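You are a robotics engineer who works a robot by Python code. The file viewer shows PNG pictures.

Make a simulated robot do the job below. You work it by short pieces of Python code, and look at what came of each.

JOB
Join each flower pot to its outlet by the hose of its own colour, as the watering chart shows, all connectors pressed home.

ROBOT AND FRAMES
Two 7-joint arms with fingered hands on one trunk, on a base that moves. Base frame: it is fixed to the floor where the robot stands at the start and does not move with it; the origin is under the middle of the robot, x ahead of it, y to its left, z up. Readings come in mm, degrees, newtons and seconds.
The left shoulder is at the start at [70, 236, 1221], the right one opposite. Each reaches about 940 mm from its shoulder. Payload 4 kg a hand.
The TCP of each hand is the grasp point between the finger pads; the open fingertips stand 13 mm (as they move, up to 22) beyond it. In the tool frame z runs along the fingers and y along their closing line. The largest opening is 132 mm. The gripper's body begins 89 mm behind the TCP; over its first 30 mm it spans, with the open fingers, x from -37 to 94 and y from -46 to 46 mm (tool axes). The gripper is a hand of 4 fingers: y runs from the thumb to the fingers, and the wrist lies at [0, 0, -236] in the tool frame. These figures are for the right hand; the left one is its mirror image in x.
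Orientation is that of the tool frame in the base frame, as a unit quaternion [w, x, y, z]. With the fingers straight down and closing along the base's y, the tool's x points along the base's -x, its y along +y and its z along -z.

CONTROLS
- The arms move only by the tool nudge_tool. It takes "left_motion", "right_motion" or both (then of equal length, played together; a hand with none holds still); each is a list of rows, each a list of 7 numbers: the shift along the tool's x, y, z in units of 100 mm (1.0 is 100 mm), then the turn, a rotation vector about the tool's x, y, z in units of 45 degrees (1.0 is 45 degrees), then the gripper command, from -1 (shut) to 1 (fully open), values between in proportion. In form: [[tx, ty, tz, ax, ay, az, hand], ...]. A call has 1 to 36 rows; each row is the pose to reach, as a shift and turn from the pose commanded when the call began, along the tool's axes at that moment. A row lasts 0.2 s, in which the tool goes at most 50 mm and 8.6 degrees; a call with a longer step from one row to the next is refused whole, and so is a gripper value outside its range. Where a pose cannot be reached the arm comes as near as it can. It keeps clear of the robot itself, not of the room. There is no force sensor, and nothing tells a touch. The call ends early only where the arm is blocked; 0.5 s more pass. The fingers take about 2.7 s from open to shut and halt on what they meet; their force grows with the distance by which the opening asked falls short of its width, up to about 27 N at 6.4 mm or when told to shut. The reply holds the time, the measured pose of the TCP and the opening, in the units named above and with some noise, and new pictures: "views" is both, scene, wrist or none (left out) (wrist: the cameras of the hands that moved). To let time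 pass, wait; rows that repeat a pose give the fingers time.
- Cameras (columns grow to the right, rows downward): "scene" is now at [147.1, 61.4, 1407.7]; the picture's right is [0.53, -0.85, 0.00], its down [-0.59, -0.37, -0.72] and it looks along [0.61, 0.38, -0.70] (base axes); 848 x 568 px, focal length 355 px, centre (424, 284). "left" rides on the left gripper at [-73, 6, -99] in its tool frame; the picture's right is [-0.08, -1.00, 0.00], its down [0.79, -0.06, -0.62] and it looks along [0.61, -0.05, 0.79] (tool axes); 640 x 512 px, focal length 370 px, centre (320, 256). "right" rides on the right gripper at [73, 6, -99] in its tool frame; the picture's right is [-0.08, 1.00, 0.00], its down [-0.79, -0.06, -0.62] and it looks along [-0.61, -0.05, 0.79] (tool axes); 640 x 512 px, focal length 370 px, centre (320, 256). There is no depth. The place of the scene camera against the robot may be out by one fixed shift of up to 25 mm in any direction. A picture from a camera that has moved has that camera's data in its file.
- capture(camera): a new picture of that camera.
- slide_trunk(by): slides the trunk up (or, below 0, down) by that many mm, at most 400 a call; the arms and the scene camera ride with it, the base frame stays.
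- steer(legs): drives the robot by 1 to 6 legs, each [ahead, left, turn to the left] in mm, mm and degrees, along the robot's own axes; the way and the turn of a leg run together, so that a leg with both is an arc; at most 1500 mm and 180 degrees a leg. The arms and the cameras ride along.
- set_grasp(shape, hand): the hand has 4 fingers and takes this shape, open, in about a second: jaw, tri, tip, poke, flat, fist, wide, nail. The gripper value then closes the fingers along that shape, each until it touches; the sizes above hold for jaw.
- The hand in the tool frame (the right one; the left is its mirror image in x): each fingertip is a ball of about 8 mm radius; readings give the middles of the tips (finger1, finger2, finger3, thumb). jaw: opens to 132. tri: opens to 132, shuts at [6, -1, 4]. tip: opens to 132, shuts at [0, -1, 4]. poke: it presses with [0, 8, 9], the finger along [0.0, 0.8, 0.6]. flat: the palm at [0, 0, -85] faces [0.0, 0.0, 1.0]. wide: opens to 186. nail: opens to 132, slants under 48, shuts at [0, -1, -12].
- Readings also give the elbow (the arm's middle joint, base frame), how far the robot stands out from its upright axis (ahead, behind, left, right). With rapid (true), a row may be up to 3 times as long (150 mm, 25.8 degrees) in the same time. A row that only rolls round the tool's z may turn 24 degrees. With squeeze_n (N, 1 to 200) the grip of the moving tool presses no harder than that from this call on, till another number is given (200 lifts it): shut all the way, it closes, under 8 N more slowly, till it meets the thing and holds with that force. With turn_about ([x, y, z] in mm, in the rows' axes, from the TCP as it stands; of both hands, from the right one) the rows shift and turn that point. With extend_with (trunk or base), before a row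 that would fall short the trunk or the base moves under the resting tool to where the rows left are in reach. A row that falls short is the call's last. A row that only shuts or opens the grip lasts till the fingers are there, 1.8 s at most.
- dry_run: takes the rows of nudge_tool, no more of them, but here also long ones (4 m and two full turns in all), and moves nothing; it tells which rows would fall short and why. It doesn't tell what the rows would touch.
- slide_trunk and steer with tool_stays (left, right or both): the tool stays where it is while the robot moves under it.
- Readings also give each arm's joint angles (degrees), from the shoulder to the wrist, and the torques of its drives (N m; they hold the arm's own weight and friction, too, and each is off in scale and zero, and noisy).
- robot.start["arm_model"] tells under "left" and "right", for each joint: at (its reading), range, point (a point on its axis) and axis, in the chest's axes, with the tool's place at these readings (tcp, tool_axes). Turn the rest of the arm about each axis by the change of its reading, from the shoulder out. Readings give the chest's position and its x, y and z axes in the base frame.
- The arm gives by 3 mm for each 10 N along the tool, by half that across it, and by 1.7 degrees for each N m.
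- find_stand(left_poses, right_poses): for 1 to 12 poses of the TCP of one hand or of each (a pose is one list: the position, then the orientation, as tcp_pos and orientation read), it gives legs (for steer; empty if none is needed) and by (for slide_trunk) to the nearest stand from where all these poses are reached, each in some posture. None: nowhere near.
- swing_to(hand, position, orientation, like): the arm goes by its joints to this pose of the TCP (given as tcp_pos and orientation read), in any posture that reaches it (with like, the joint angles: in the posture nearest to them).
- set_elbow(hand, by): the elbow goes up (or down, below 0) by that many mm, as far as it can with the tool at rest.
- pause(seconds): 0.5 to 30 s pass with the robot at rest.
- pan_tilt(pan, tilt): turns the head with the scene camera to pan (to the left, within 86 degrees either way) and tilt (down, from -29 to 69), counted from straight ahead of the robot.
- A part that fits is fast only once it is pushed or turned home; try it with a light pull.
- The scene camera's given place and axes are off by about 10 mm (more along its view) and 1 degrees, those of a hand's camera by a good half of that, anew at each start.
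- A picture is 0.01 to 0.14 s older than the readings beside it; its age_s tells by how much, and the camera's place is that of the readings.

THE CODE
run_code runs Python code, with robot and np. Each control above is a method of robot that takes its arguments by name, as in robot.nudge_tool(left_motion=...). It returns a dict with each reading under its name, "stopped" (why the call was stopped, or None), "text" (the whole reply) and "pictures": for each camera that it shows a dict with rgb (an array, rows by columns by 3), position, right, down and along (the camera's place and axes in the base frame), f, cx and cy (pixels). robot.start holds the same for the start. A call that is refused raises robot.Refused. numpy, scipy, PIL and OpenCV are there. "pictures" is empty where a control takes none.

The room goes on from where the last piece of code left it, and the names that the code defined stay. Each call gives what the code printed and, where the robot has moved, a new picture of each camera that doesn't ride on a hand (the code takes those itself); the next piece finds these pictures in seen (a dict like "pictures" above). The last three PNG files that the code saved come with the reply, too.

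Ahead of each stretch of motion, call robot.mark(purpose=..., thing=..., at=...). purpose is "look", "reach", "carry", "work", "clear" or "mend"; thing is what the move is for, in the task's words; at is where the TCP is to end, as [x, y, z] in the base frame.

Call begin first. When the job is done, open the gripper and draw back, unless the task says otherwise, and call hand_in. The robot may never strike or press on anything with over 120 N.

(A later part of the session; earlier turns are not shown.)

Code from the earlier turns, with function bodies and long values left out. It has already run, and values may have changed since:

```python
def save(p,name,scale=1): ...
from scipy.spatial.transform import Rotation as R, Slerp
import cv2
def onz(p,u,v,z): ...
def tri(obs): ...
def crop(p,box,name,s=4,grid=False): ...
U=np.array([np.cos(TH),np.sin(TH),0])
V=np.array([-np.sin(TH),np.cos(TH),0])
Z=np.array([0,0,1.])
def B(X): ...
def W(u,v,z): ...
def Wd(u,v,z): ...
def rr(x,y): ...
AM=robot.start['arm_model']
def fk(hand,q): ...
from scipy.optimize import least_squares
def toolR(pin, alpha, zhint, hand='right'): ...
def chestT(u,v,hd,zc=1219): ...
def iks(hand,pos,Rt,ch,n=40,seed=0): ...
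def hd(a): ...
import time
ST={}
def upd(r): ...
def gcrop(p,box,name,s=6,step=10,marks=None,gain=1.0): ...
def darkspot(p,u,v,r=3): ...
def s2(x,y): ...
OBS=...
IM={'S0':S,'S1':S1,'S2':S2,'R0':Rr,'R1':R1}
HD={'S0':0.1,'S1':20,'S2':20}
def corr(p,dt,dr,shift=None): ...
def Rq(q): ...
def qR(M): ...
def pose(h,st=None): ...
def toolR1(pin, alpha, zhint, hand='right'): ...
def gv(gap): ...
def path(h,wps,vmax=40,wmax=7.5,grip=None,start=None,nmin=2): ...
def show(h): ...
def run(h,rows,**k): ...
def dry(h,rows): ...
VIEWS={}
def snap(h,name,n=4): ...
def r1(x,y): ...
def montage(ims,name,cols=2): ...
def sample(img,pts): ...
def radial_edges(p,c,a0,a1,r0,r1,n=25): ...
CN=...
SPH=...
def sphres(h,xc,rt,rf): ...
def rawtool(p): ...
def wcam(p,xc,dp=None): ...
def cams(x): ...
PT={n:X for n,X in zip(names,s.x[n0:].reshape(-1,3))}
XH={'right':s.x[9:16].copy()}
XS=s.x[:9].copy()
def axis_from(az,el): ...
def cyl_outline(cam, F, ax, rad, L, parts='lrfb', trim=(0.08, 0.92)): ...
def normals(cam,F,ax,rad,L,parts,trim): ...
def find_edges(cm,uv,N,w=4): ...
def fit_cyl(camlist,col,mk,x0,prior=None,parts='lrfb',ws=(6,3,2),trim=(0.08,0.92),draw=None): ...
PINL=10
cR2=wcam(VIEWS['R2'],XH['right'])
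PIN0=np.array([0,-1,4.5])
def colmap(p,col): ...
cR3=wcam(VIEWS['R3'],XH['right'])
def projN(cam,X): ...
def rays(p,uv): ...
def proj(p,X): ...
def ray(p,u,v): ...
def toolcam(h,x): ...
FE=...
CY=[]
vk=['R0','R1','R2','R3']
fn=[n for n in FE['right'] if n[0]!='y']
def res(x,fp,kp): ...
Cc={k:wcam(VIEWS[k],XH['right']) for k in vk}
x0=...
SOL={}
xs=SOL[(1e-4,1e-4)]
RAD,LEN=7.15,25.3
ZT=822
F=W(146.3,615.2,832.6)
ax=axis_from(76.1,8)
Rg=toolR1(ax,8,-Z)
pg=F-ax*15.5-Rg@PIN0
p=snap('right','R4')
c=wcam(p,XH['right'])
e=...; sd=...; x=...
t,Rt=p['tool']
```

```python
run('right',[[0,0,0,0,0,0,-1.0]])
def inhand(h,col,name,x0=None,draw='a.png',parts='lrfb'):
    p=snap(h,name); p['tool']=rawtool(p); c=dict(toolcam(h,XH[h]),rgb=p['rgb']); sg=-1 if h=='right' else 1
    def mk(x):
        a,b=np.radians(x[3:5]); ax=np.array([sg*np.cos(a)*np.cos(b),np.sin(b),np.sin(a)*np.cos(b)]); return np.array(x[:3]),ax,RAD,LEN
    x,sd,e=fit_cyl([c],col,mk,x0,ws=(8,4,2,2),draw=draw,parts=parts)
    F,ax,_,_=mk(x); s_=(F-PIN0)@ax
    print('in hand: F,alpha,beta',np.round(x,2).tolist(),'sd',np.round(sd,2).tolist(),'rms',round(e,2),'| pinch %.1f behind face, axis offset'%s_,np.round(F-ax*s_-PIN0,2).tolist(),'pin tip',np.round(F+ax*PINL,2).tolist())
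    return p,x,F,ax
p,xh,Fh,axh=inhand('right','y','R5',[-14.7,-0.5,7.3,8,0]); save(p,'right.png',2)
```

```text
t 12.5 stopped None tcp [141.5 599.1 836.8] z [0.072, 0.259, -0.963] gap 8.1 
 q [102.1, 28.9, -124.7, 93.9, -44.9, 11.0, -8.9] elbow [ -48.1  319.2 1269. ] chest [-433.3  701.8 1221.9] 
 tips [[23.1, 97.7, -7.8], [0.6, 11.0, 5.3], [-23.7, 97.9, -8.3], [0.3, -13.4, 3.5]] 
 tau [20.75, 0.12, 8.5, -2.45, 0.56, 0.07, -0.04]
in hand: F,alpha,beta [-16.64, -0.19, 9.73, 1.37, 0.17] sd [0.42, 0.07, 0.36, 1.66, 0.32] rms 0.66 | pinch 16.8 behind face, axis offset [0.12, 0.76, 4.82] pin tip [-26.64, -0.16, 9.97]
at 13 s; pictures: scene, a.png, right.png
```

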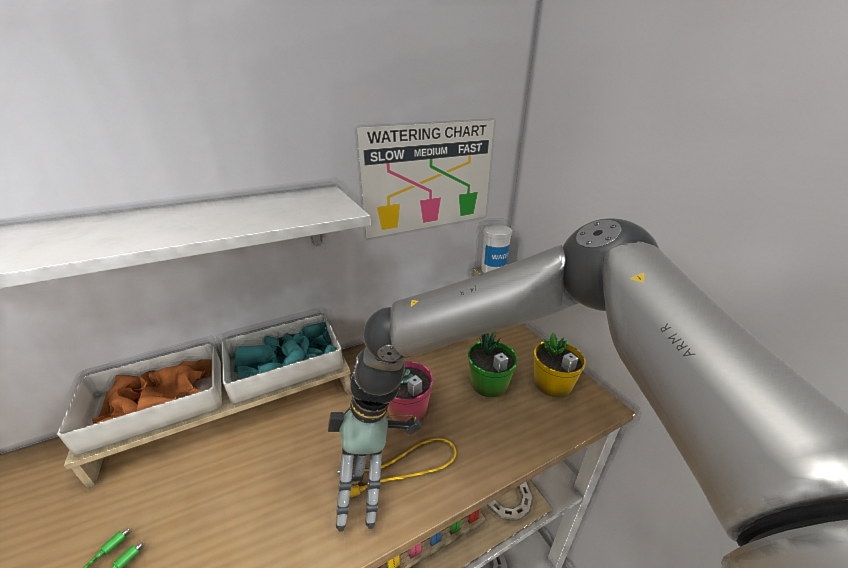

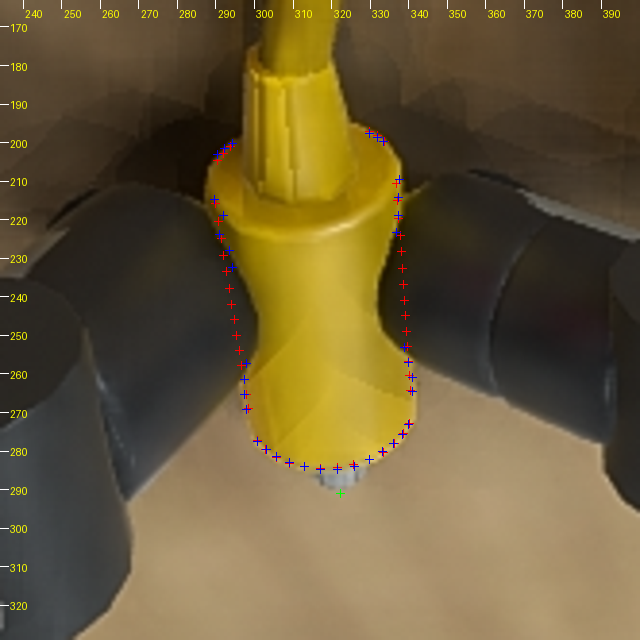

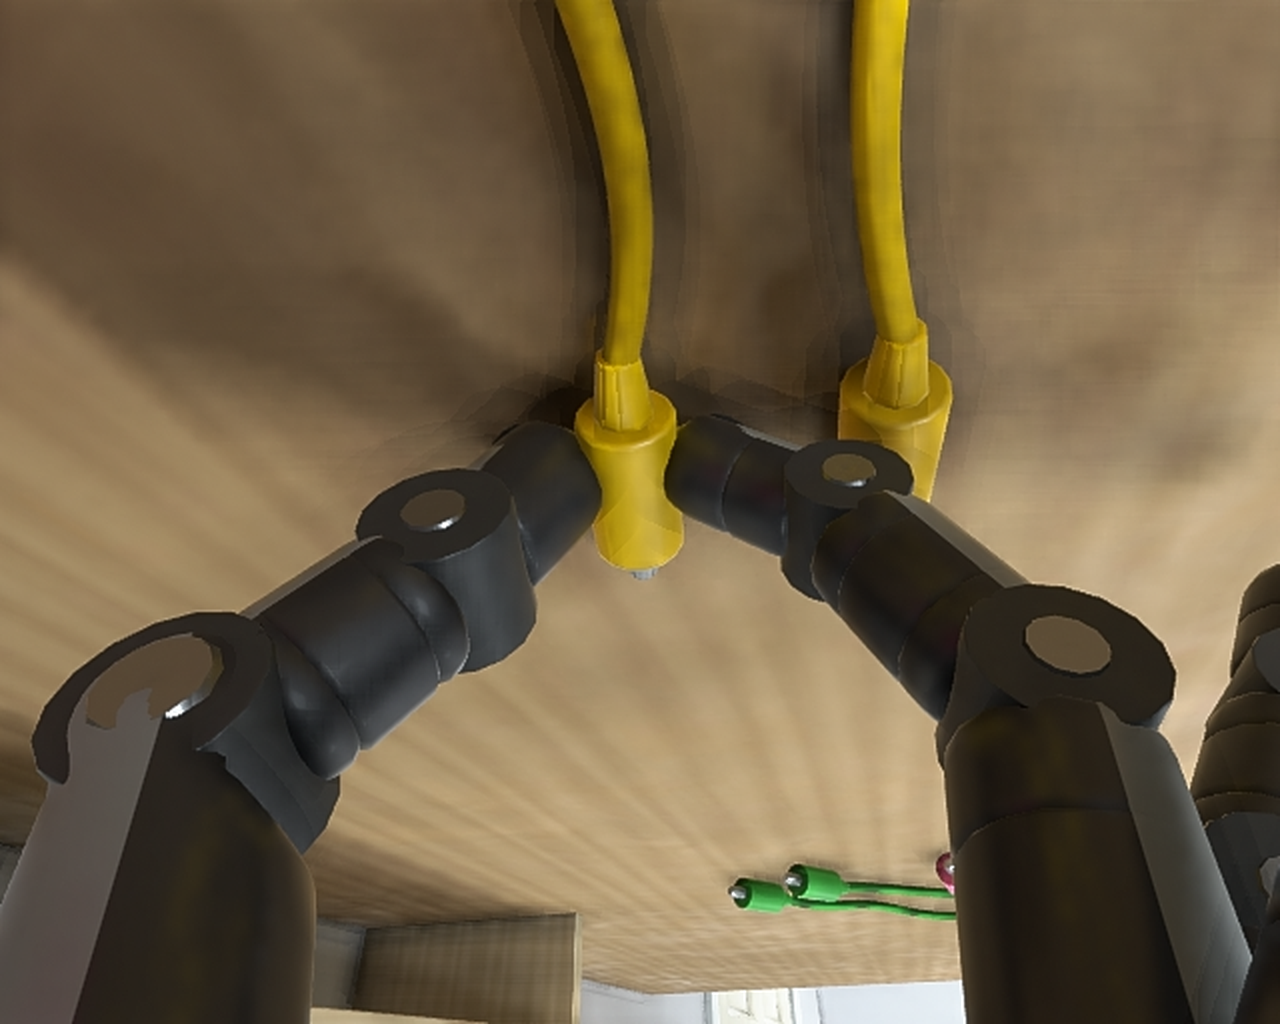

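```python
def cyl_outline(cam,F,ax,rad,L,parts='lrfb',trim=(0.08,0.92)):
    w=cam['position']-F; w=w-ax*(w@ax); dist=np.linalg.norm(w); e1=w/dist; e2=np.cross(ax,e1); th=np.arccos(rad/dist); out=[];lab=[]
    held='h' in parts
    for k,sg in (('l',1),('r',-1)):
        if k in parts:
            for t in (np.array([.03,.06,.09,.12,.15,.94,.96]) if held else np.linspace(*trim,14)): out.append(F-ax*L*t+rad*(e1*np.cos(th)+sg*e2*np.sin(th))); lab.append(k)
    cf=(cam['position']-F)@ax
    if 'f' in parts:
        for a in (np.r_[np.linspace(-1.35,-.45,9),np.linspace(.45,1.35,9),-.2,0,.2] if held else np.linspace(-1.2,1.2,13)):
            a2=a if cf<0 else np.pi-a; out.append(F+rad*(e1*np.cos(a2)+e2*np.sin(a2))); lab.append('f')
    if 'b' in parts:
        for a in (np.r_[np.linspace(-1.5,-.8,8),np.linspace(.8,1.5,8)] if held else [-1.2,-1.05,-.9,.9,1.05,1.2]):
            a2=np.pi-a if cf<-L else a; out.append(F-ax*L+rad*(e1*np.cos(a2)+e2*np.sin(a2))); lab.append('b')
    return np.array(out),lab
def fit_inhand(h,col,p,x0,draw='a.png',parts='lrfbh',ws=(6,3,2,2)):
    c=dict(toolcam(h,XH[h]),rgb=p['rgb']); sg=-1 if h=='right' else 1
    def mk(x):
        a,b=np.radians(x[3:5]); ax=np.array([sg*np.cos(a)*np.cos(b),np.sin(b),np.sin(a)*np.cos(b)]); return np.array(x[:3]),ax,RAD,LEN
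    x,sd,e=fit_cyl([c],col,mk,x0,ws=ws,draw=draw,parts=parts)
    F,ax,_,_=mk(x); s_=(F-PIN0)@ax
    print('in hand: F,alpha,beta',np.round(x,2).tolist(),'sd',np.round(sd,2).tolist(),'rms',round(e,2),'| pinch %.1f behind face, axis offset'%s_,np.round(F-ax*s_-PIN0,2).tolist(),'pin tip',np.round(F+ax*PINL,2).tolist())
    return x,F,ax
fit_inhand('right','y',VIEWS['R4'],[-14.7,-0.5,7.3,8,0],draw=None,parts='lrfb')
fit_inhand('right','y',VIEWS['R4'],[-14.7,-0.5,7.3,8,0],draw='a.png')
xh,Fh,axh=fit_inhand('right','y',VIEWS['R5'],[-14.7,-0.5,7.3,8,0],draw='b.png')
# sockets again with the hand camera fixed
names=list(OBS); vk=['R0','R1','R2']
def cams(x):
    C={k:corr(IM[k],x[0:3],x[3:6],R.from_euler('z',HD[k],degrees=True).apply(x[6:9])) for k in ['S0','S1','S2']}
    for i,k in enumerate(vk): C[k]=wcam(VIEWS[k],XH['right'],x[9+6*i:15+6*i])
    return C
def res(x):
    C=cams(x); n0=9+6*len(vk); o=[x[0:3]/np.array([7,7,14]),x[3:6]/.7,x[6:9]/13,(x[9:n0].reshape(-1,6)/np.array([.5,.5,.5,.1,.1,.1])).ravel()]
    X=x[n0:].reshape(-1,3)
    for n,Xi in zip(names,X):
        for k,uv in OBS[n]: o.append((proj(C[k],Xi)-uv)/0.8)
    zs=[X[names.index(n)][2] for n in ['y1','y2','p1','p2','g1','g2']]+[X[names.index('cornerR')][2]+7]; o.append((np.array(zs)-829.5)/1.)
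    for grp in (['slow','med','fast'],['psock','gsock','ysock']):
        zs=[X[names.index(n)][2] for n in grp]; o.append((np.array(zs)-np.mean(zs))/1.)
    return np.concatenate(o)
s=least_squares(res,np.r_[XS,np.zeros(18),np.concatenate([PT[n] for n in names])]); n0=27
PT={n:X for n,X in zip(names,s.x[n0:].reshape(-1,3))}; XS=s.x[:9].copy(); C=cams(s.x); print(s.cost,XS)
for n in names: print(n,B(PT[n]))
def insR(h,axh,yaw):
    # tool orientation that points the held pin straight down, fingers heading toward yaw
    a=axh/np.linalg.norm(axh); b=np.array([0,0,1.])-a*a[2]; b/=np.linalg.norm(b)
    return np.column_stack([-Z,hd(yaw),np.cross(-Z,hd(yaw))])@np.column_stack([a,b,np.cross(a,b)]).T
Ri=insR('right',axh,-45); pi_=PT['ysock']-Ri@Fh
print(B(pi_))
for q,e,m in iks('right',pi_,Ri,(np.array(ST['chest position']),np.array(ST['chest axes']).T),12): print('  ',q.round(),B(e).round(),round(m))
p0,R0_=pose('right')
Rm=Slerp([0,1],R.from_matrix([R0_,Ri]))
wps=[(p0+Z*50,R0_),(W(90,450,965),Rm(.45).as_matrix()),(pi_+Z*75-hd(-45)*70,Ri)]
rows=path('right',wps); dry('right',rows)
```

```text
in hand: F,alpha,beta [-14.61, -0.3, 7.15, 7.38, 0.21] sd [0.22, 0.05, 0.21, 0.78, 0.19] rms 0.18 | pinch 14.8 behind face, axis offset [0.1, 0.65, 0.75] pin tip [-24.53, -0.26, 8.44]
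in hand: F,alpha,beta [-14.76, -0.33, 7.3, 7.32, 0.2] sd [0.31, 0.04, 0.26, 0.98, 0.16] rms 0.22 | pinch 15.0 behind face, axis offset [0.12, 0.62, 0.89] pin tip [-24.68, -0.29, 8.58]
in hand: F,alpha,beta [-14.19, -0.04, 7.82, 9.19, 0.07] sd [0.39, 0.04, 0.33, 1.18, 0.17] rms 0.27 | pinch 14.5 behind face, axis offset [0.16, 0.94, 1.0] pin tip [-24.07, -0.03, 9.42]
12.924312013873186 [-8.1 -2.6  5.2 -0.  -0.9 -0.4 -1.7  3.8  9.1]
slow [389.6 365.7 965. ]
med [390.  291.7 965.1]
fast [390.6 217.5 965.1]
psock [201.8 441.2 929.3]
gsock [180.4 246.4 929.4]
ysock [113.5 112.8 929.5]
y1 [103.5 609.9 830.1]
y2 [142.9 602.8 830.5]
p1 [ 53.1 938.7 829.6]
p2 [ 93.  943.4 829.6]
g1 [160.5 937.3 829.7]
g2 [193.1 959.6 829.5]
cornerR [  1.4  13.9 822.8]
[109.6 116.7 944.7]
   [ -3.   2.  24. 115.  25. -31.  84.] [-354.  440.  874.] 25
   [ -4.   3.  23. 115.  26. -32.  84.] [-357.  433.  875.] 26
   [  3.  -8.  33. 115.  16. -30.  76.] [-323.  495.  877.] 15
   [ 17. -23.  53. 115.  -2. -29.  63.] [-248.  577.  913.] 0
18 right hand would fall short: row 13, 14, 15, 16, 17, 18 (row 13: joint 3, 5 at its end (1 is at the shoulder); short by 22.0 mm and 5.0 degrees; another posture of the arm reaches the last pose; with extend_with the robot looks for a place from which the rows are in reach)
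right fingertips at the last pose, as now bent (base frame): [[656.0, -222.0, 1040.0], [701.0, -148.0, 1015.0], [649.0, -219.0, 995.0], [710.0, -125.0, 1016.0]]
at 13 s; pictures: scene, a.png, b.png
```

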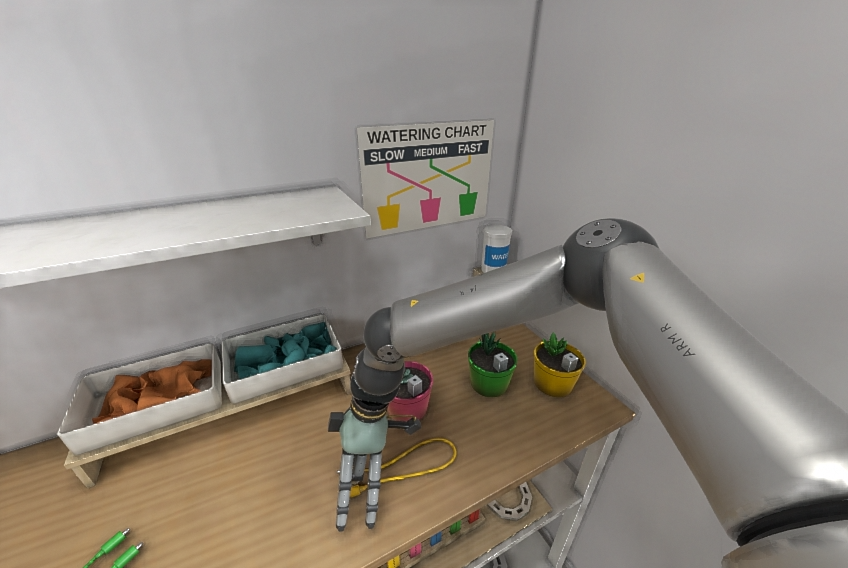

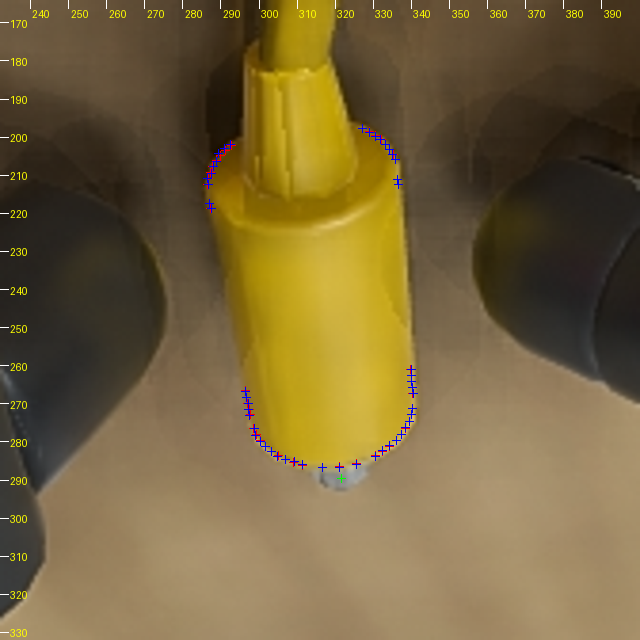

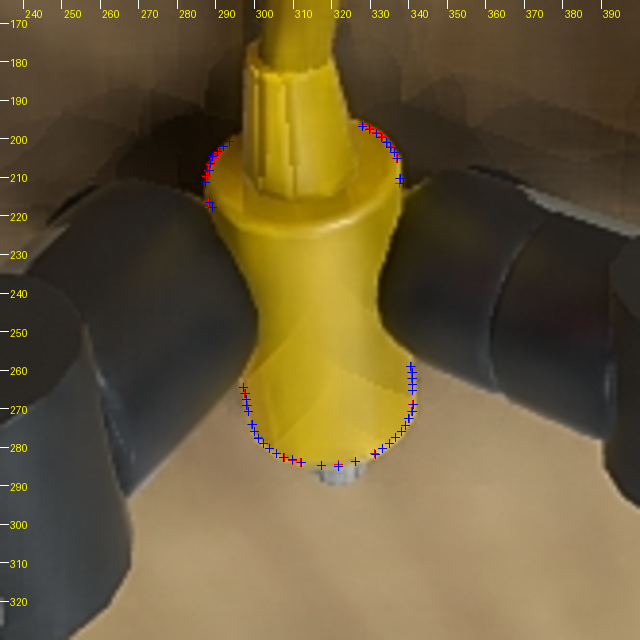

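```python
def _rot(a,t):
    K=np.array([[0,-a[2],a[1]],[a[2],0,-a[0]],[-a[1],a[0],0]]); return np.eye(3)+np.sin(t)*K+(1-np.cos(t))*K@K
MD={h:dict(ax=np.array(AM[h]['axis'])/np.linalg.norm(AM[h]['axis'],axis=1)[:,None],pt=np.array(AM[h]['point']),at=np.array(AM[h]['at']),tcp=np.array(AM[h]['tcp']),TA=np.array(AM[h]['tool_axes']).T,rg=np.array(AM[h]['range'])) for h in AM}
def fk(h,q):
    m=MD[h]; Rm=np.eye(3); t=np.zeros(3); pts=np.zeros((7,3));axs=np.zeros((7,3)); d=np.radians(np.array(q)-m['at'])
    for i in range(7):
        p=m['pt'][i]; pts[i]=Rm@p+t; axs[i]=Rm@m['ax'][i]; Rm=Rm@_rot(m['ax'][i],d[i]); t=pts[i]-Rm@p
    return Rm@m['tcp']+t,Rm@m['TA'],pts,axs
def ik1(h,pl,Rl,q,it=60):
    rg=MD[h]['rg']; q=np.array(q,float)
    for k in range(it):
        p,Rm,pts,axs=fk(h,q); e=np.r_[(pl-p)/300,cv2.Rodrigues(Rl@Rm.T)[0].ravel()]
        if np.linalg.norm(e)<2e-3: return q,True
        J=np.vstack([np.cross(axs,p-pts).T/300,axs.T]); dq=J.T@np.linalg.solve(J@J.T+.002*np.eye(6),e)
        lock=((q<=rg[:,0])&(dq<0))|((q>=rg[:,1])&(dq>0))
        if lock.any(): J[:,lock]=0; dq=J.T@np.linalg.solve(J@J.T+.002*np.eye(6),e)
        dq=np.degrees(dq); dq*=min(1,25/np.abs(dq).max()); q=np.clip(q+dq,rg[:,0],rg[:,1])
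    return q,False
def chest(dz=0): return np.array(ST['chest position'])+Z*dz,np.array(ST['chest axes']).T
def iks(h,pos,Rt,ch,n=60,seed=0,top=None):
    c,Rc=ch; pl=Rc.T@(pos-c); Rl=Rc.T@Rt; rg=MD[h]['rg']; rs=np.random.RandomState(seed); out=[]
    for k in range(n):
        q,ok=ik1(h,pl,Rl,rg[:,0]+(rg[:,1]-rg[:,0])*rs.uniform(.05,.95,7))
        if ok and all(np.abs(q-o[0]).max()>18 for o in out): out.append((q,c+Rc@fk(h,q)[2][3],min((q-rg[:,0]).min(),(rg[:,1]-q).min())))
    return sorted(out,key=lambda o:o[1][2])
for yaw,dz in [(-45,0),(-30,0),(-45,-150)]:
    Ri=insR('right',axh,yaw); pi_=PT['ysock']-Ri@Fh; print(yaw,dz)
    for q,e,m in iks('right',pi_,Ri,chest(dz),80): print('  ',q.round(),B(e).round(),round(m))
print('now')
for q,e,m in iks('right',p0+Z*50,R0_,chest(),80): print('  ',q.round(),B(e).round(),round(m))
```

```text
-45 0
   [ -6.  10.  17. 114.  32. -33.  89.] [-372.  393.  881.] 30
   [ 15. -21.  50. 115.   1. -29.  65.] [-260.  567.  905.] 2
   [-11.  32.   1. 113.  49. -40. 104.] [-390.  278.  928.] 31
   [ -8.  56. -21. 111.  65. -50. 119.] [-362.  185. 1014.] 19
   [ 12.  71. -54. 110.  75. -59. 130.] [-314.  146. 1089.] 9
   [ 26.  73. -73. 110.  79. -62. 134.] [-296.  141. 1111.] 5
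   [ 46.  75. -97. 109.  81. -66. 138.] [-276.  139. 1134.] 3
   [  71.   73. -127.  109.   84.  -70.  144.] [-250.  140. 1163.] 0
   [ 86. -18. 139. 113. -53. -42.  20.] [ -30.  554. 1176.] 5
   [ -64.  125.   -5.  113.   54.  -84. -161.] [-170.  181. 1280.] 2
   [-66. 127.  17. 112. -62. -84. -64.] [-152.  194. 1282.] 0
   [-61. 125.  11. 114. -41. -84. -82.] [-166.  187. 1294.] 5
-30 0
   [ -7.   4.  39. 115. -10. -30. 102.] [-382.  418.  877.] 27
   [ 24. -18.  73. 114. -39. -38.  77.] [-220.  547.  915.] 5
   [-28.  45.  12. 115.  25. -33. 131.] [-447.  215.  992.] 29
   [ 71. -14. 127. 111. -70. -57.  46.] [ -46.  527. 1091.] 9
   [170.  95. 141. 113.  55. -45. 158.] [-346.  120. 1169.] 0
   [ -4.  86. -46. 113.  55. -46. 159.] [-343.  120. 1172.] 13
   [ 87.  -1. 147. 110. -80. -68.  30.] [ -18.  455. 1178.] 0
   [ 42.  87. -95. 113.  58. -47. 161.] [-330.  120. 1184.] 11
   [  79.   86. -134.  112.   59.  -48.  162.] [-321.  120. 1192.] 10
   [-65. 103.   2. 112.  65. -53. 169.] [-275.  127. 1227.] 1
   [ -66.  128.  -19.  110.   78.  -66. -172.] [-160.  187. 1279.] 0
   [ 108.   29.  146.  110.   76.  -80. -142.] [ -72.  285. 1287.] 1
   [112.  18. 147. 115.  22. -83. -88.] [ -52.  343. 1318.] 0
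-45 -150
   [ 14.   2.  25. 127.  36. -53.  58.] [-250.  442.  743.] 17
   [  0.  37.   5. 126.  55. -61.  85.] [-329.  255.  795.] 18
   [ 33. -21.  46. 127.  19. -49.  40.] [-167.  569.  803.] 2
   [ -9.  73.  -9. 125.  60. -72. 122.] [-348.  135.  959.] 19
   [-32.  86.   7. 126.  49. -75. 146.] [-347.  118. 1036.] 18
   [ 120.   93. -144.  126.   43.  -76.  153.] [-349.  117. 1049.] 3
   [-64.  87.  39. 126.  45. -76. 153.] [-347.  117. 1051.] 2
   [  84.   93. -108.  126.   38.  -76.  159.] [-350.  116. 1061.] 13
   [ 43.  94. -69. 127.  35. -76. 164.] [-348.  116. 1074.] 8
   [  25.   98.  -47.  127.   12.  -77. -172.] [-351.  117. 1102.] 0
   [   5.  102.  -23.  127.  -18.  -77. -142.] [-337.  122. 1133.] 17
   [-24. 115.   4. 125. -57. -74. -92.] [-271.  153. 1197.] 19
   [117. -18. 138. 127. -31. -51. -12.] [ -54.  555. 1203.] 5
   [-35. 147.  -6. 125. -60. -64. -54.] [-170.  274. 1290.] 0
now
code23:18: RuntimeWarning: divide by zero encountered in scalar divide
  dq=np.degrees(dq); dq*=min(1,25/np.abs(dq).max()); q=np.clip(q+dq,rg[:,0],rg[:,1])
   [ 75.  33. -73.  89. -84.  -7. -23.] [ -62.  305. 1153.] 0
   [  97.   33. -107.   94.  -61.    9.  -13.] [ -57.  303. 1252.] 23
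   [ 118.   22. -141.   98.  -31.   20.    2.] [ -60.  356. 1353.] 6
at 13 s; pictures: none, as the robot has not moved
```

```python
def trace(h,q0,q1,ch,n=11):
    c,Rc=ch
    for t in np.linspace(0,1,n):
        p,Rm,pts,_=fk(h,np.array(q0)*(1-t)+np.array(q1)*t); Rw=Rc@Rm; a=Rw@axh
        print(' %.1f'%t,'tcp',B(c+Rc@p).round(),'pin',np.round([a@U,a@V,a[2]],2).tolist(),'wrist',B(c+Rc@pts[5]).round(),'elbow',B(c+Rc@pts[3]).round())
def ikat(h,pos,Rt,q,ch=None):
    c,Rc=ch or chest(); return ik1(h,Rc.T@(pos-c),Rc.T@Rt,q,100)
Ri=insR('right',axh,-45); pi_=PT['ysock']-Ri@Fh; ph=pi_+Z*75-hd(-45)*70
qa,ok=ikat('right',p0+Z*60,R0_,ST['right_joint angles']); qb,ok2=ikat('right',ph,Ri,[-8,56,-21,111,65,-50,119]); print(qa,ok,qb,ok2)
trace('right',qa,qb,chest())
for yaw in [-45,-38,-30]:
    Ri=insR('right',axh,yaw); pi_=PT['ysock']-Ri@Fh; Rm=Slerp([0,1],R.from_matrix([R0_,Ri])); ph=pi_+Z*60-hd(yaw)*50
    for f,mid in [(.45,W(90,450,965)),(.2,W(90,300,965)),(.8,W(90,450,965))]:
        rows=path('right',[(p0+Z*50,R0_),(mid,Rm(f).as_matrix()),(ph,Ri)]); t=robot.dry_run(right_motion=rows)['text'].split('\n')[0]; print(yaw,f,len(rows),t[:150])
```

```text
[ 108.3   29.7 -122.5   96.3  -49.4   15.2   -6.7] True [ -9.5  46.5 -14.7 131.1  83.  -51.5  83.7] True
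 0.0 tcp [141. 599. 897.] pin [0.24, 0.96, 0.11] wrist [ 124.  538. 1124.] elbow [ -59.  318. 1304.]
 0.1 tcp [124. 719. 899.] pin [0.33, 0.84, 0.43] wrist [  99.  585. 1092.] elbow [ -52.  311. 1245.]
 0.2 tcp [115. 805. 944.] pin [0.5, 0.56, 0.66] wrist [  74.  615. 1079.] elbow [ -57.  303. 1187.]
 0.3 tcp [ 128.  841. 1013.] pin [0.67, 0.17, 0.73] wrist [  55.  626. 1078.] elbow [ -73.  295. 1133.]
 0.4 tcp [ 161.  821. 1082.] pin [0.77, -0.26, 0.58] wrist [  42.  617. 1083.] elbow [ -99.  286. 1083.]
 0.5 tcp [ 202.  748. 1129.] pin [0.74, -0.62, 0.27] wrist [  33.  588. 1086.] elbow [-134.  275. 1041.]
 0.6 tcp [ 232.  637. 1145.] pin [0.57, -0.81, -0.13] wrist [  23.  545. 1084.] elbow [-176.  265. 1007.]
 0.7 tcp [ 235.  506. 1130.] pin [0.33, -0.8, -0.5] wrist [   5.  491. 1077.] elbow [-223.  253.  983.]
 0.8 tcp [ 205.  374. 1096.] pin [0.1, -0.61, -0.79] wrist [ -22.  435. 1068.] elbow [-273.  242.  969.]
 0.9 tcp [ 143.  257. 1055.] pin [-0.03, -0.31, -0.95] wrist [ -59.  380. 1060.] elbow [-323.  230.  967.]
 1.0 tcp [  60.  166. 1020.] pin [-0.0, 0.0, -1.0] wrist [-105.  331. 1057.] elbow [-372.  218.  975.]
-45 0.45 18 right hand would fall short: row 13, 14, 15, 16, 17, 18 (row 13: joint 3, 5 at its end (1 is at the shoulder); short by 27.0 mm and 5.0 degrees; anoth
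-45 0.2 23 right hand would fall short: row 18, 19, 20, 21, 22, 23 (row 18: joint 3, 5 at its end (1 is at the shoulder); short by 10.0 mm and 6.0 degrees; anoth
-45 0.8 23 right hand would fall short: row 15, 16, 17, 18, 19, 20, 21, 22, 23 (row 15: joint 3, 5 at its end (1 is at the shoulder); short by 29.0 mm and 4.0 de
-38 0.45 19 right hand would fall short: row 14, 15, 16, 17, 18, 19 (row 14: joint 3, 5 at its end (1 is at the shoulder); short by 36.0 mm and 8.0 degrees; anoth
-38 0.2 24 right hand would fall short: row 21 (row 21: the arm can't take that pose from this posture; short by 3.0 mm and 3.0 degrees; another posture of the a
-38 0.8 23 right hand would fall short: row 15, 16, 17, 18, 19, 20, 21, 22, 23 (row 15: joint 3, 5 at its end (1 is at the shoulder); short by 33.0 mm and 5.0 de
-30 0.45 19 right hand would fall short: row 13, 14, 15, 16, 17, 18, 19 (row 13: joint 3, 5 at its end (1 is at the shoulder); short by 5.0 mm and 1.0 degrees; an
-30 0.2 24 right hand would fall short: row 22, 23, 24 (row 22: joint 7 at its end (1 is at the shoulder); short by 4.0 mm and 7.0 degrees; another posture of th
-30 0.8 24 right hand would fall short: row 15, 16, 17, 18, 19, 20, 21, 22, 23, 24 (row 15: joint 3, 5 at its end (1 is at the shoulder); short by 11.0 mm and 4.
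at 13 s; pictures: scene
```

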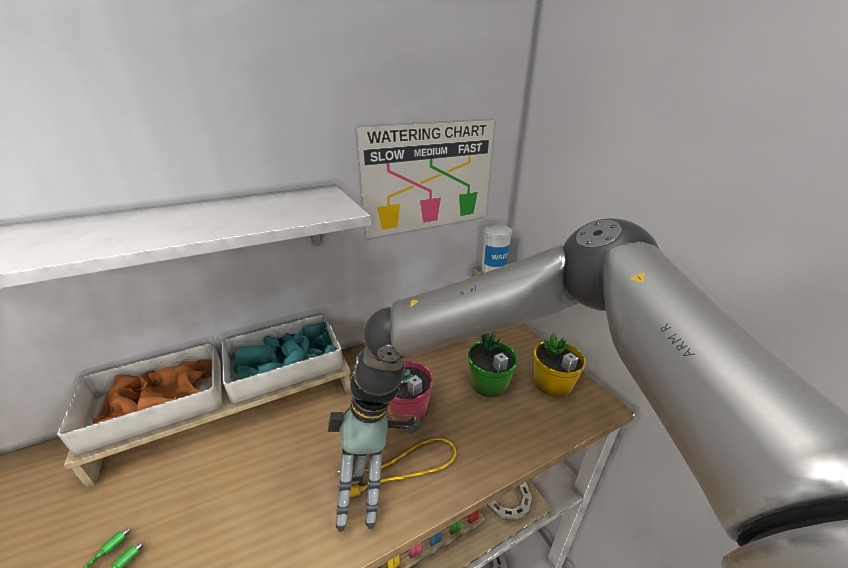

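```python
def ok_rows(h,rows):
    t=robot.dry_run(**{h+'_motion':rows})['text'].split('\n')[0]; return t.startswith('every row'),t
def simq(h,rows,q=None,ch=None,start=None):
    p0,R0=start or pose(h); q=np.array(q if q is not None else ST[h+'_joint angles'],float); c,Rc=ch or chest(); rg=MD[h]['rg']; out=[]
    for r in rows:
        pl=Rc.T@(p0+R0@np.array(r[:3])*100-c); Rl=Rc.T@R0@R.from_rotvec(np.radians(np.array(r[3:6])*45)).as_matrix()
        for it in range(4):
            p,Rm,pts,axs=fk(h,q); e=np.r_[(pl-p)/300,cv2.Rodrigues(Rl@Rm.T)[0].ravel()]; J=np.vstack([np.cross(axs,p-pts).T/300,axs.T]); Jp=J.T@np.linalg.inv(J@J.T+1e-4*np.eye(6))
            g=np.clip(rg[:,0]+20-q,0,None)-np.clip(q-rg[:,1]+20,0,None)
            q=np.clip(q+np.degrees(Jp@e)+(np.eye(7)-Jp@J)@g*.3,rg[:,0],rg[:,1])
        q,ok=ik1(h,pl,Rl,q,20); out.append((q.copy(),ok,c+Rc@fk(h,q)[2][3]))
    return out
t0=time.time(); rs=np.random.RandomState(1); found=[]
yaw=-42; Ri=insR('right',axh,yaw); pi_=PT['ysock']-Ri@Fh; Rm=Slerp([0,1],R.from_matrix([R0_,Ri])); ph=pi_+Z*55-hd(yaw)*25
for k in range(70):
    f=rs.uniform(.3,.8); dv=rs.normal(0,22,3); mid=W(rs.uniform(70,130),rs.uniform(230,450),rs.uniform(960,1000))
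    rows=path('right',[(p0+Z*50,R0_),(mid,R.from_rotvec(np.radians(Wd(*dv))).as_matrix()@Rm(f).as_matrix()),(ph,Ri)])
    if len(rows)>36: continue
    ok,t=ok_rows('right',rows); o=simq('right',rows)
    if ok: found.append((f,dv,mid,rows)); print(round(f,2),dv.round(),B(mid).round(),len(rows),o[-1][0].round(),all(a[1] for a in o))
    if time.time()-t0>100: break
print(k,len(found),time.time()-t0)
```

```text
0.33 [-5. -7. 11.] [ 71. 246. 999.] 22 [ -48.  133.  -21.  124.   47.  -84. -149.] False
0.58 [ 38. -14. -17.] [115. 273. 983.] 24 [ -49.  134.  -21.  124.   51.  -84. -152.] True
69 2 60.35611009597778
at 13 s; pictures: scene
```

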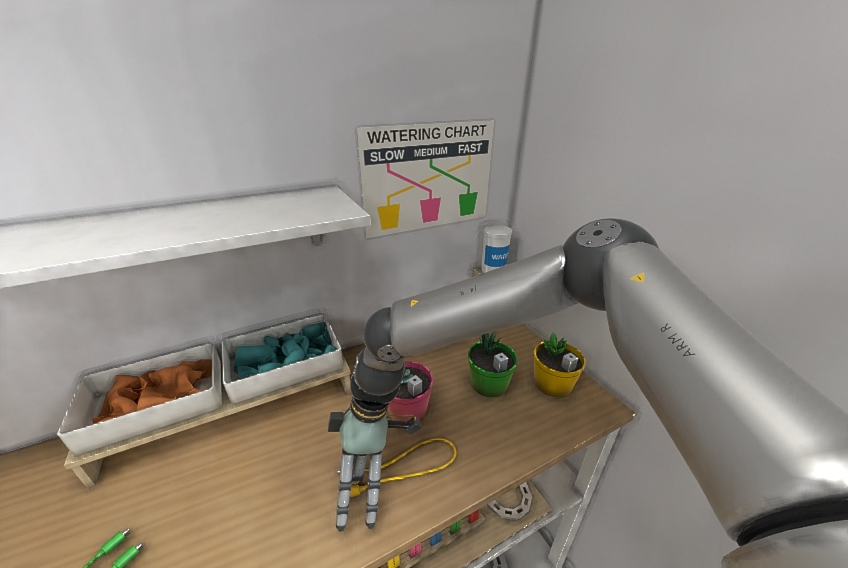

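```python
yaw=-45; Ri=insR('right',axh,yaw); pi_=PT['ysock']-Ri@Fh; Rm=Slerp([0,1],R.from_matrix([R0_,Ri])); ph=pi_+Z*50-hd(yaw)*20
for f,mid in [(.55,W(105,370,975)),(.65,W(105,320,985))]:
    Rmid=Rm(f).as_matrix(); print(f,'z_t',np.round([Rmid[:,2]@U,Rmid[:,2]@V,Rmid[2,2]],2).tolist(),'y_t',np.round([Rmid[:,1]@U,Rmid[:,1]@V,Rmid[2,1]],2).tolist())
    rows=path('right',[(p0+Z*50,R0_),(mid,Rmid)]); print(len(rows),ok_rows('right',rows)); o=simq('right',rows); print(o[-1][0].round(),B(o[-1][2]).round())
    sol=iks('right',mid,Rmid,chest(),60)
    for q,e,m in sol:
        rows2=path('right',[(ph,Ri),(pi_,Ri)],start=(mid,Rmid)); o=simq('right',rows2,q,start=(mid,Rmid))
        print('  ',q.round(),B(e).round(),round(m),'->',o[-1][0].round(),B(o[-1][2]).round(),all(a[1] for a in o))
```

```text
0.55 z_t [0.37, -0.52, -0.77] y_t [-0.92, -0.32, -0.23]
12 (True, 'every row is in reach')
[ 128.   25. -141.  120.  -76.  -12.  -20.] [ -93.  337. 1401.]
   [ 127.   26. -139.  120.  -78.  -12.  -20.] [ -92.  331. 1395.] 6 -> [ 102.   55. -147.  108.  -84.  -86.  -41.] [-146.  193. 1240.] False
0.65 z_t [0.45, -0.61, -0.65] y_t [-0.88, -0.42, -0.21]
14 (True, 'every row is in reach')
[ 128.   26. -146.  123.  -80.  -22.  -21.] [ -95.  330. 1398.]
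   [ 128.   27. -146.  123.  -81.  -22.  -21.] [ -94.  327. 1395.] 1 -> [ 102.   55. -147.  108.  -84.  -86.  -41.] [-146.  193. 1240.] False
at 13 s; pictures: scene
```

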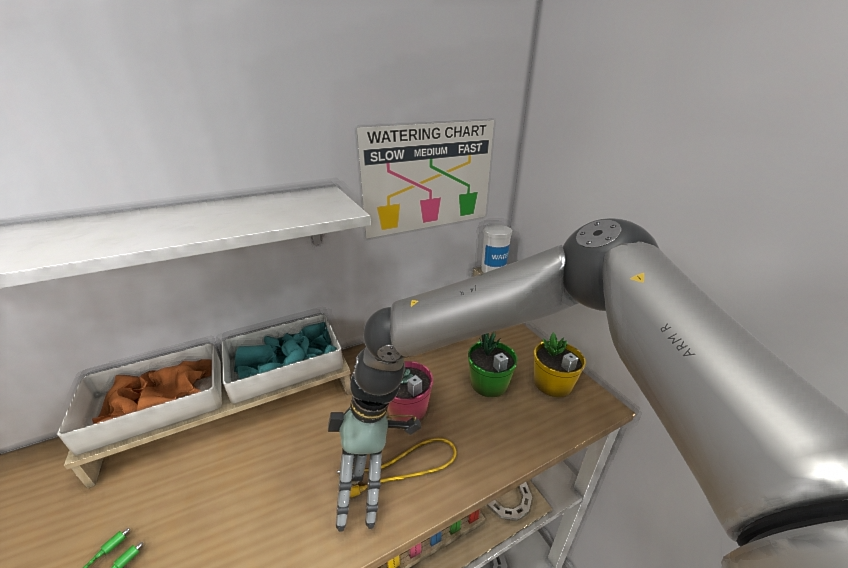

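```python
for a,b in [('R1','R2'),('R2','R3'),('R3','R4')]:
    sa,sb=VIEWS[a]['st'],VIEWS[b]['st']; rows=path('right',[pose('right',sb)],start=pose('right',sa)); o=simq('right',rows,sa['right_joint angles'],start=pose('right',sa)); print(o[-1][0].round(),sb['right_joint angles'])
def margin(h,q): rg=MD[h]['rg']; return min((q-rg[:,0]).min(),(rg[:,1]-q).min())
def mk(x):
    return [(p0+Z*50,R0_),(W(110+x[3]*.3,420+x[4],960+abs(x[5])*.3),R.from_rotvec(np.radians(Wd(*x[:3]))).as_matrix()@Rm(.5).as_matrix()),(ph,Ri)]
def cost(x):
    rows=path('right',mk(x)); o=simq('right',rows); m=np.array([margin('right',a[0]) if a[1] else -10 for a in o])
    return len(rows)+np.clip(15-m,0,None).mean()*3+max(0,18-m[-1])*1.0,o,rows
t0=time.time(); rs=np.random.RandomState(0); pop=[]
while time.time()-t0<50:
    x=np.r_[rs.normal(0,45,3),rs.normal(0,60,3)] if (len(pop)<120) else pop[rs.randint(5)][1]+rs.normal(0,10,6)
    pop.append((cost(x)[0],x)); pop.sort(key=lambda a:a[0])
print(len(pop))
for c_,x in pop[:3]:
    c_,o,rows=cost(x); print(round(c_,1),x.round(),len(rows),o[-1][0].round(),B(o[-1][2]).round(),ok_rows('right',rows))
c_,o,rows=cost(pop[0][1])
for a in o: print(a[0].round(),a[1],B(a[2]).round())
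```

```text
[ 131.   27. -132.  104.  -48.   28.   10.] [128.5, 29.4, -127.3, 103.8, -52.4, 26.8, 8.3]
[ 112.   21. -129.   93.  -50.   20.   -1.] [111.9, 22.2, -127.3, 93.7, -51.6, 18.9, -1.6]
[ 104.   27. -128.   93.  -42.   12.   -7.] [102.1, 29.0, -124.7, 93.8, -44.9, 11.0, -8.9]
216
24.3 [ 46.  -2.  21. -43. -47. -20.] 23 [ -47.  126.  -13.  123.   38.  -85. -150.] [-197.  180. 1334.] (False, "right hand would fall short: row 21 (row 21: the arm can't take that pose from this posture; short by 9.0 mm and 6.0 degrees; another posture of the arm reaches the last pose; with extend_with the robot looks for a place from which the rows are in reach)")
25.0 [ 45.   9.  29. -40. -27.  -8.] 23 [ -44.  124.  -11.  123.   20.  -85. -137.] [-209.  174. 1337.] (False, "right hand would fall short: row 21 (row 21: the arm can't take that pose from this posture; short by 13.0 mm and 6.0 degrees; another posture of the arm reaches the last pose; with extend_with the robot looks for a place from which the rows are in reach)")
25.2 [ 40.   4.  24. -39. -39. -26.] 22 [ -46.  125.  -13.  123.   35.  -85. -148.] [-199.  179. 1334.] (False, "right hand would fall short: row 20 (row 20: the arm can't take that pose from this posture; short by 11.0 mm and 6.0 degrees; another posture of the arm reaches the last pose; with extend_with the robot looks for a place from which the rows are in reach)")
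[ 103.   29. -124.   94.  -46.   12.   -8.] True [ -50.  324. 1277.]
[ 106.   29. -123.   96.  -48.   14.   -7.] True [ -55.  320. 1294.]
[ 110.   32. -123.  100.  -48.   12.  -11.] True [ -68.  303. 1311.]
[ 114.   39. -125.  106.  -47.    9.  -18.] True [ -93.  269. 1321.]
[ 117.   46. -127.  111.  -46.    7.  -27.] True [-123.  234. 1324.]
[ 120.   54. -129.  114.  -47.    7.  -36.] True [-158.  200. 1317.]
[ 122.   62. -129.  116.  -48.    6.  -47.] True [-195.  170. 1303.]
[ 124.   70. -129.  117.  -50.    7.  -59.] True [-235.  146. 1283.]
[ 126.   78. -129.  116.  -51.    9.  -73.] True [-272.  130. 1261.]
[ 127.   80. -128.  117.  -56.    4.  -77.] True [-282.  128. 1257.]
[ 129.   81. -127.  118.  -60.   -2.  -79.] True [-287.  126. 1256.]
[ 130.   82. -127.  120.  -63.   -8.  -81.] True [-292.  125. 1254.]
[ 130.   83. -127.  122.  -66.  -15.  -83.] True [-295.  124. 1252.]
[ 130.   83. -128.  123.  -68.  -22.  -85.] True [-299.  123. 1249.]
[ 130.   84. -128.  124.  -69.  -30.  -87.] True [-301.  122. 1246.]
[ 128.   84. -129.  125.  -69.  -38.  -89.] True [-303.  122. 1242.]
[ 126.   85. -129.  126.  -68.  -47.  -92.] True [-305.  121. 1238.]
[ 123.   86. -129.  127.  -66.  -55.  -96.] True [-308.  121. 1233.]
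[ 119.   87. -129.  127.  -59.  -64. -104.] True [-314.  119. 1225.]
[ 114.   93. -133.  127.  -26.  -73. -137.] True [-345.  117. 1205.]
[ -33.  104.  -10.  125.   30.  -78. -167.] True [-292.  127. 1270.]
[ -44.  121.  -12.  123.   37.  -83. -154.] True [-219.  165. 1325.]
[ -47.  126.  -13.  123.   38.  -85. -150.] True [-197.  180. 1334.]
at 13 s; pictures: scene
```

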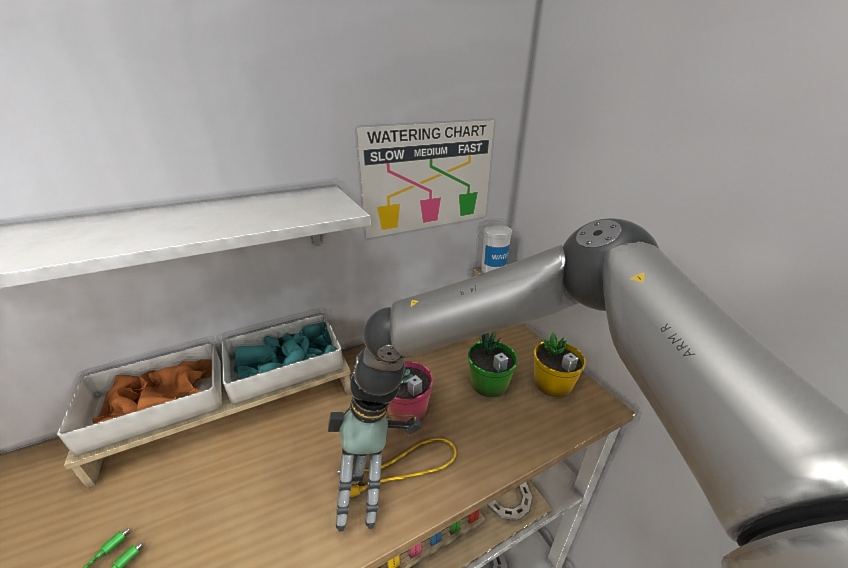

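```python
def hold(h,alpha): a=np.radians(alpha); return np.array([(-1 if h=='right' else 1)*np.cos(a),0,np.sin(a)])
def insP(h,X,alpha,yaw,dz=0):
    a=hold(h,alpha); Ri=insR(h,a,yaw); return X+Z*dz-Ri@(PIN0+a*15),Ri
def pickP(h,u,v,az,alpha): Rg=toolR1(hd(az),alpha,-Z,h); return W(u,v,831)-Rg@PIN0,Rg
KEY=[('right','ypot',[insP('right',PT['ysock'],9,y,20) for y in (-40,-50)]),('right','pick',[pickP('right',100,480,88,20)]),('right','fast',[insP('right',PT['fast'],20,y,10) for y in (-25,-35)]),
('right','pickp',[pickP('right',100,780,90,20)]),('right','slow',[insP('right',PT['slow'],20,y,10) for y in (-20,-50)]),('right','med',[insP('right',PT['med'],20,-22,10)]),
('left','pick p',[pickP('left',93,943,-83,8)]),('left','ppot',[insP('left',PT['psock'],8,y,10) for y in (-20,-35,-50)]),('left','pick g',[pickP('left',160,937,-56,8)]),('left','gpot',[insP('left',PT['gsock'],8,y,10) for y in (-35,-50)])]
def best(h,poses,ch):
    c,Rc=ch; b=(-99,None); rg=MD[h]['rg']
    for pos,Rt in poses:
        for q0 in ([115,35,-125,80,0,-30,-70],[110,50,-115,80,0,-30,-100],[125,25,-130,90,-40,0,-10]):
            q0=np.array(q0,float)
            if h=='left': q0=q0*SG
            q,ok=ik1(h,Rc.T@(pos-c),Rc.T@Rt,q0,30)
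            if ok:
                m=min(margin(h,q),80-abs(q[5]),q[3]-15,100-abs(q[1]))
                if m>b[0]: b=(m,q)
    return b
# mirror signs of the left arm
pr,Rr_,_,_=fk('right',[115,35,-125,80,10,-30,-70])
import itertools
for sg in itertools.product([1,-1],repeat=5):
    SG=np.array([1,1,sg[0],1,sg[1],sg[2],sg[3]]); pl,Rl,_,_=fk('left',np.array([115,35,-125,80,10,-30,-70])*SG)
    if np.linalg.norm(pl-pr*[1,-1,1])<25 and abs(Rl[2,0]+Rr_[2,0])<.1 and abs(Rl[2,1]-Rr_[2,1])<.1: print('SG',SG); break
else:
    print('no mirror'); print(pr,Rr_)
print([k[1] for k in KEY])
for u,v,h_,dz in [(-433,702,0,-150),(-433,702,0,-250),(-480,702,0,-200),(-480,760,0,-200),(-450,800,0,-200),(-450,850,0,-200),(-450,760,-15,-200),(-420,800,-15,-200),(-420,800,-30,-200)]:
    ch=chestT(u,v,h_+.7,1221+dz); print((u,v,h_,dz),[round(best(h,ps,ch)[0]) for h,n,ps in KEY])
```

```text
SG [1 1 1 1 1 1 1]
['ypot', 'pick', 'fast', 'pickp', 'slow', 'med', 'pick p', 'ppot', 'pick g', 'gpot']
(-433, 702, 0, -150) [-1, 21, 19, 30, 22, 18, 11, 19, 15, -99]
(-433, 702, 0, -250) [4, 11, 22, 33, 25, 21, 11, 28, 16, 0]
(-480, 702, 0, -200) [7, 16, 19, 29, 22, 18, 9, 23, 14, -99]
(-480, 760, 0, -200) [9, 14, 17, 26, 18, 16, 14, 16, 18, -99]
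(-450, 800, 0, -200) [1, 11, 16, 26, 17, 15, 18, 12, 22, -99]
(-450, 850, 0, -200) [0, 8, 14, 22, 20, 13, 22, 4, 21, -99]
(-450, 760, -15, -200) [15, 18, 20, 20, 23, 19, 7, 25, 13, 6]
(-420, 800, -15, -200) [15, 17, 18, 29, 21, 18, 11, 28, 16, 0]
(-420, 800, -30, -200) [23, 19, -99, 9, 22, 21, -99, 22, 1, 21]
at 13 s; pictures: none, as the robot has not moved
```

```python
for u,v,h_,dz in [(-450,760,-15,-200),(-440,740,-15,-200),(-450,740,-15,-230),(-440,760,-18,-200),(-440,730,-12,-200),(-460,720,-10,-200)]:
    ch=chestT(u,v,h_+.7,1221+dz); print((u,v,h_,dz),[round(best(h,ps,ch)[0]) for h,n,ps in KEY])
ch=chestT(-442,745,-14.5,1021)
q,ok=ikat('right',p0+Z*70,R0_,ST['right_joint angles']); 
for dz in np.linspace(0,-200,6): q,ok=ikat('right',p0+Z*70,R0_,q,chest(dz)); print(q.round(),ok)
c0,Rc0=chest(-200); T=ch[1]@Rc0.T; ps=ch[0]+T@(p0+Z*70-c0); Rs=T@R0_; print(B(ps))
yaw=-42; Ri=insR('right',axh,yaw); pi_=PT['ysock']-Ri@Fh; ph=pi_+Z*55-hd(yaw)*25
Rm=Slerp([0,1],R.from_matrix([Rs,Ri]))
rows=path('right',[(W(85,330,975),Rm(.5).as_matrix()),(ph,Ri),(pi_,Ri)],start=(ps,Rs))
for a in simq('right',rows,q,ch,(ps,Rs)): print(a[0].round(),a[1],B(a[2]).round())
```

```text
(-450, 760, -15, -200) [15, 18, 20, 20, 23, 19, 7, 25, 13, 6]
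(-440, 740, -15, -200) [13, 18, 21, 19, 25, 21, 5, 25, 11, 10]
(-450, 740, -15, -230) [17, 15, 21, 18, 25, 21, 6, 26, 11, 10]
(-440, 760, -18, -200) [15, 18, 21, 18, 24, 20, 5, 24, 11, 11]
(-440, 730, -12, -200) [14, 18, 21, 22, 25, 21, 6, 26, 12, 8]
(-460, 720, -10, -200) [14, 18, 21, 21, 24, 20, 6, 26, 12, 6]
[ 109.   30. -122.   97.  -50.   16.   -6.] True
[ 113.   31. -121.   98.  -53.   19.   -6.] True
[ 117.   31. -119.   98.  -56.   23.   -5.] True
[ 121.   31. -118.   97.  -59.   27.   -5.] True
[ 125.   30. -117.   95.  -61.   31.   -6.] True
[ 129.   29. -116.   93.  -64.   36.   -7.] True
[ 87.1 497.3 907.4]
[ 130.   28. -118.   93.  -65.   36.   -8.] True [-225.  300. 1215.]
[ 133.   26. -121.   92.  -66.   36.  -12.] True [-229.  312. 1231.]
[ 137.   23. -125.   92.  -67.   36.  -17.] True [-235.  327. 1249.]
[ 140.   21. -129.   93.  -67.   35.  -22.] True [-242.  342. 1264.]
[ 143.   20. -131.   94.  -68.   33.  -27.] True [-248.  352. 1275.]
[ 145.   19. -133.   95.  -69.   29.  -31.] True [-253.  359. 1283.]
[ 146.   18. -135.   97.  -70.   25.  -35.] True [-259.  362. 1289.]
[ 147.   18. -136.   99.  -71.   20.  -39.] True [-265.  361. 1292.]
[ 148.   19. -137.  102.  -72.   14.  -42.] True [-270.  357. 1293.]
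[ 148.   21. -138.  105.  -72.    7.  -46.] True [-275.  349. 1292.]
[ 149.   23. -139.  108.  -73.   -0.  -50.] True [-281.  337. 1289.]
[ 148.   26. -140.  110.  -74.   -9.  -54.] True [-288.  319. 1281.]
[ 148.   30. -141.  112.  -74.  -18.  -60.] True [-296.  297. 1269.]
[ 146.   36. -141.  114.  -74.  -28.  -67.] True [-306.  272. 1252.]
[ 145.   42. -140.  115.  -73.  -38.  -76.] True [-320.  242. 1228.]
[ 142.   50. -138.  116.  -69.  -48.  -89.] True [-341.  211. 1194.]
[ 139.   60. -136.  117.  -57.  -57. -110.] True [-371.  182. 1153.]
[ 135.   66. -136.  116.  -40.  -61. -129.] True [-386.  167. 1119.]
[ 129.   67. -134.  114.  -30.  -63. -137.] True [-382.  163. 1102.]
[ 125.   68. -132.  113.  -26.  -63. -141.] True [-381.  161. 1092.]
at 13 s; pictures: none, as the robot has not moved
```

```python
robot.mark(purpose='carry',thing='yellow hose connector to the yellow pot',at=pi_.round().tolist())
p0,R0_=pose('right')
run('right',path('right',[(p0+Z*75,R0_)],vmax=25))
p=snap('right','R6'); p['tool']=rawtool(p); xh,Fh,axh=fit_inhand('right','y',p,xh); save(p,'right.png',1.5)
```

```text
t 14.2 stopped None tcp [140.7 597.6 911. ] z [0.072, 0.262, -0.962] gap 8.4 
 q [110.6, 30.9, -122.4, 97.7, -50.2, 16.4, -6.4] elbow [ -64.2  314.7 1311.5] chest [-433.1  703.  1219.4] 
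 tips [[23.3, 87.6, -0.3], [0.6, 11.0, 5.3], [-23.2, 86.7, 0.2], [0.3, -13.4, 3.5]] 
 tau [20.38, -0.59, 9.1, -3.02, 0.53, 0.11, -0.05]
in hand: F,alpha,beta [-14.63, 0.03, 8.03, 7.85, -0.02] sd [0.32, 0.04, 0.27, 0.99, 0.15] rms 0.14 | pinch 15.0 behind face, axis offset [0.2, 1.04, 1.48] pin tip [-24.54, 0.03, 9.4]
at 14 s; pictures: scene, a.png, right.png
```

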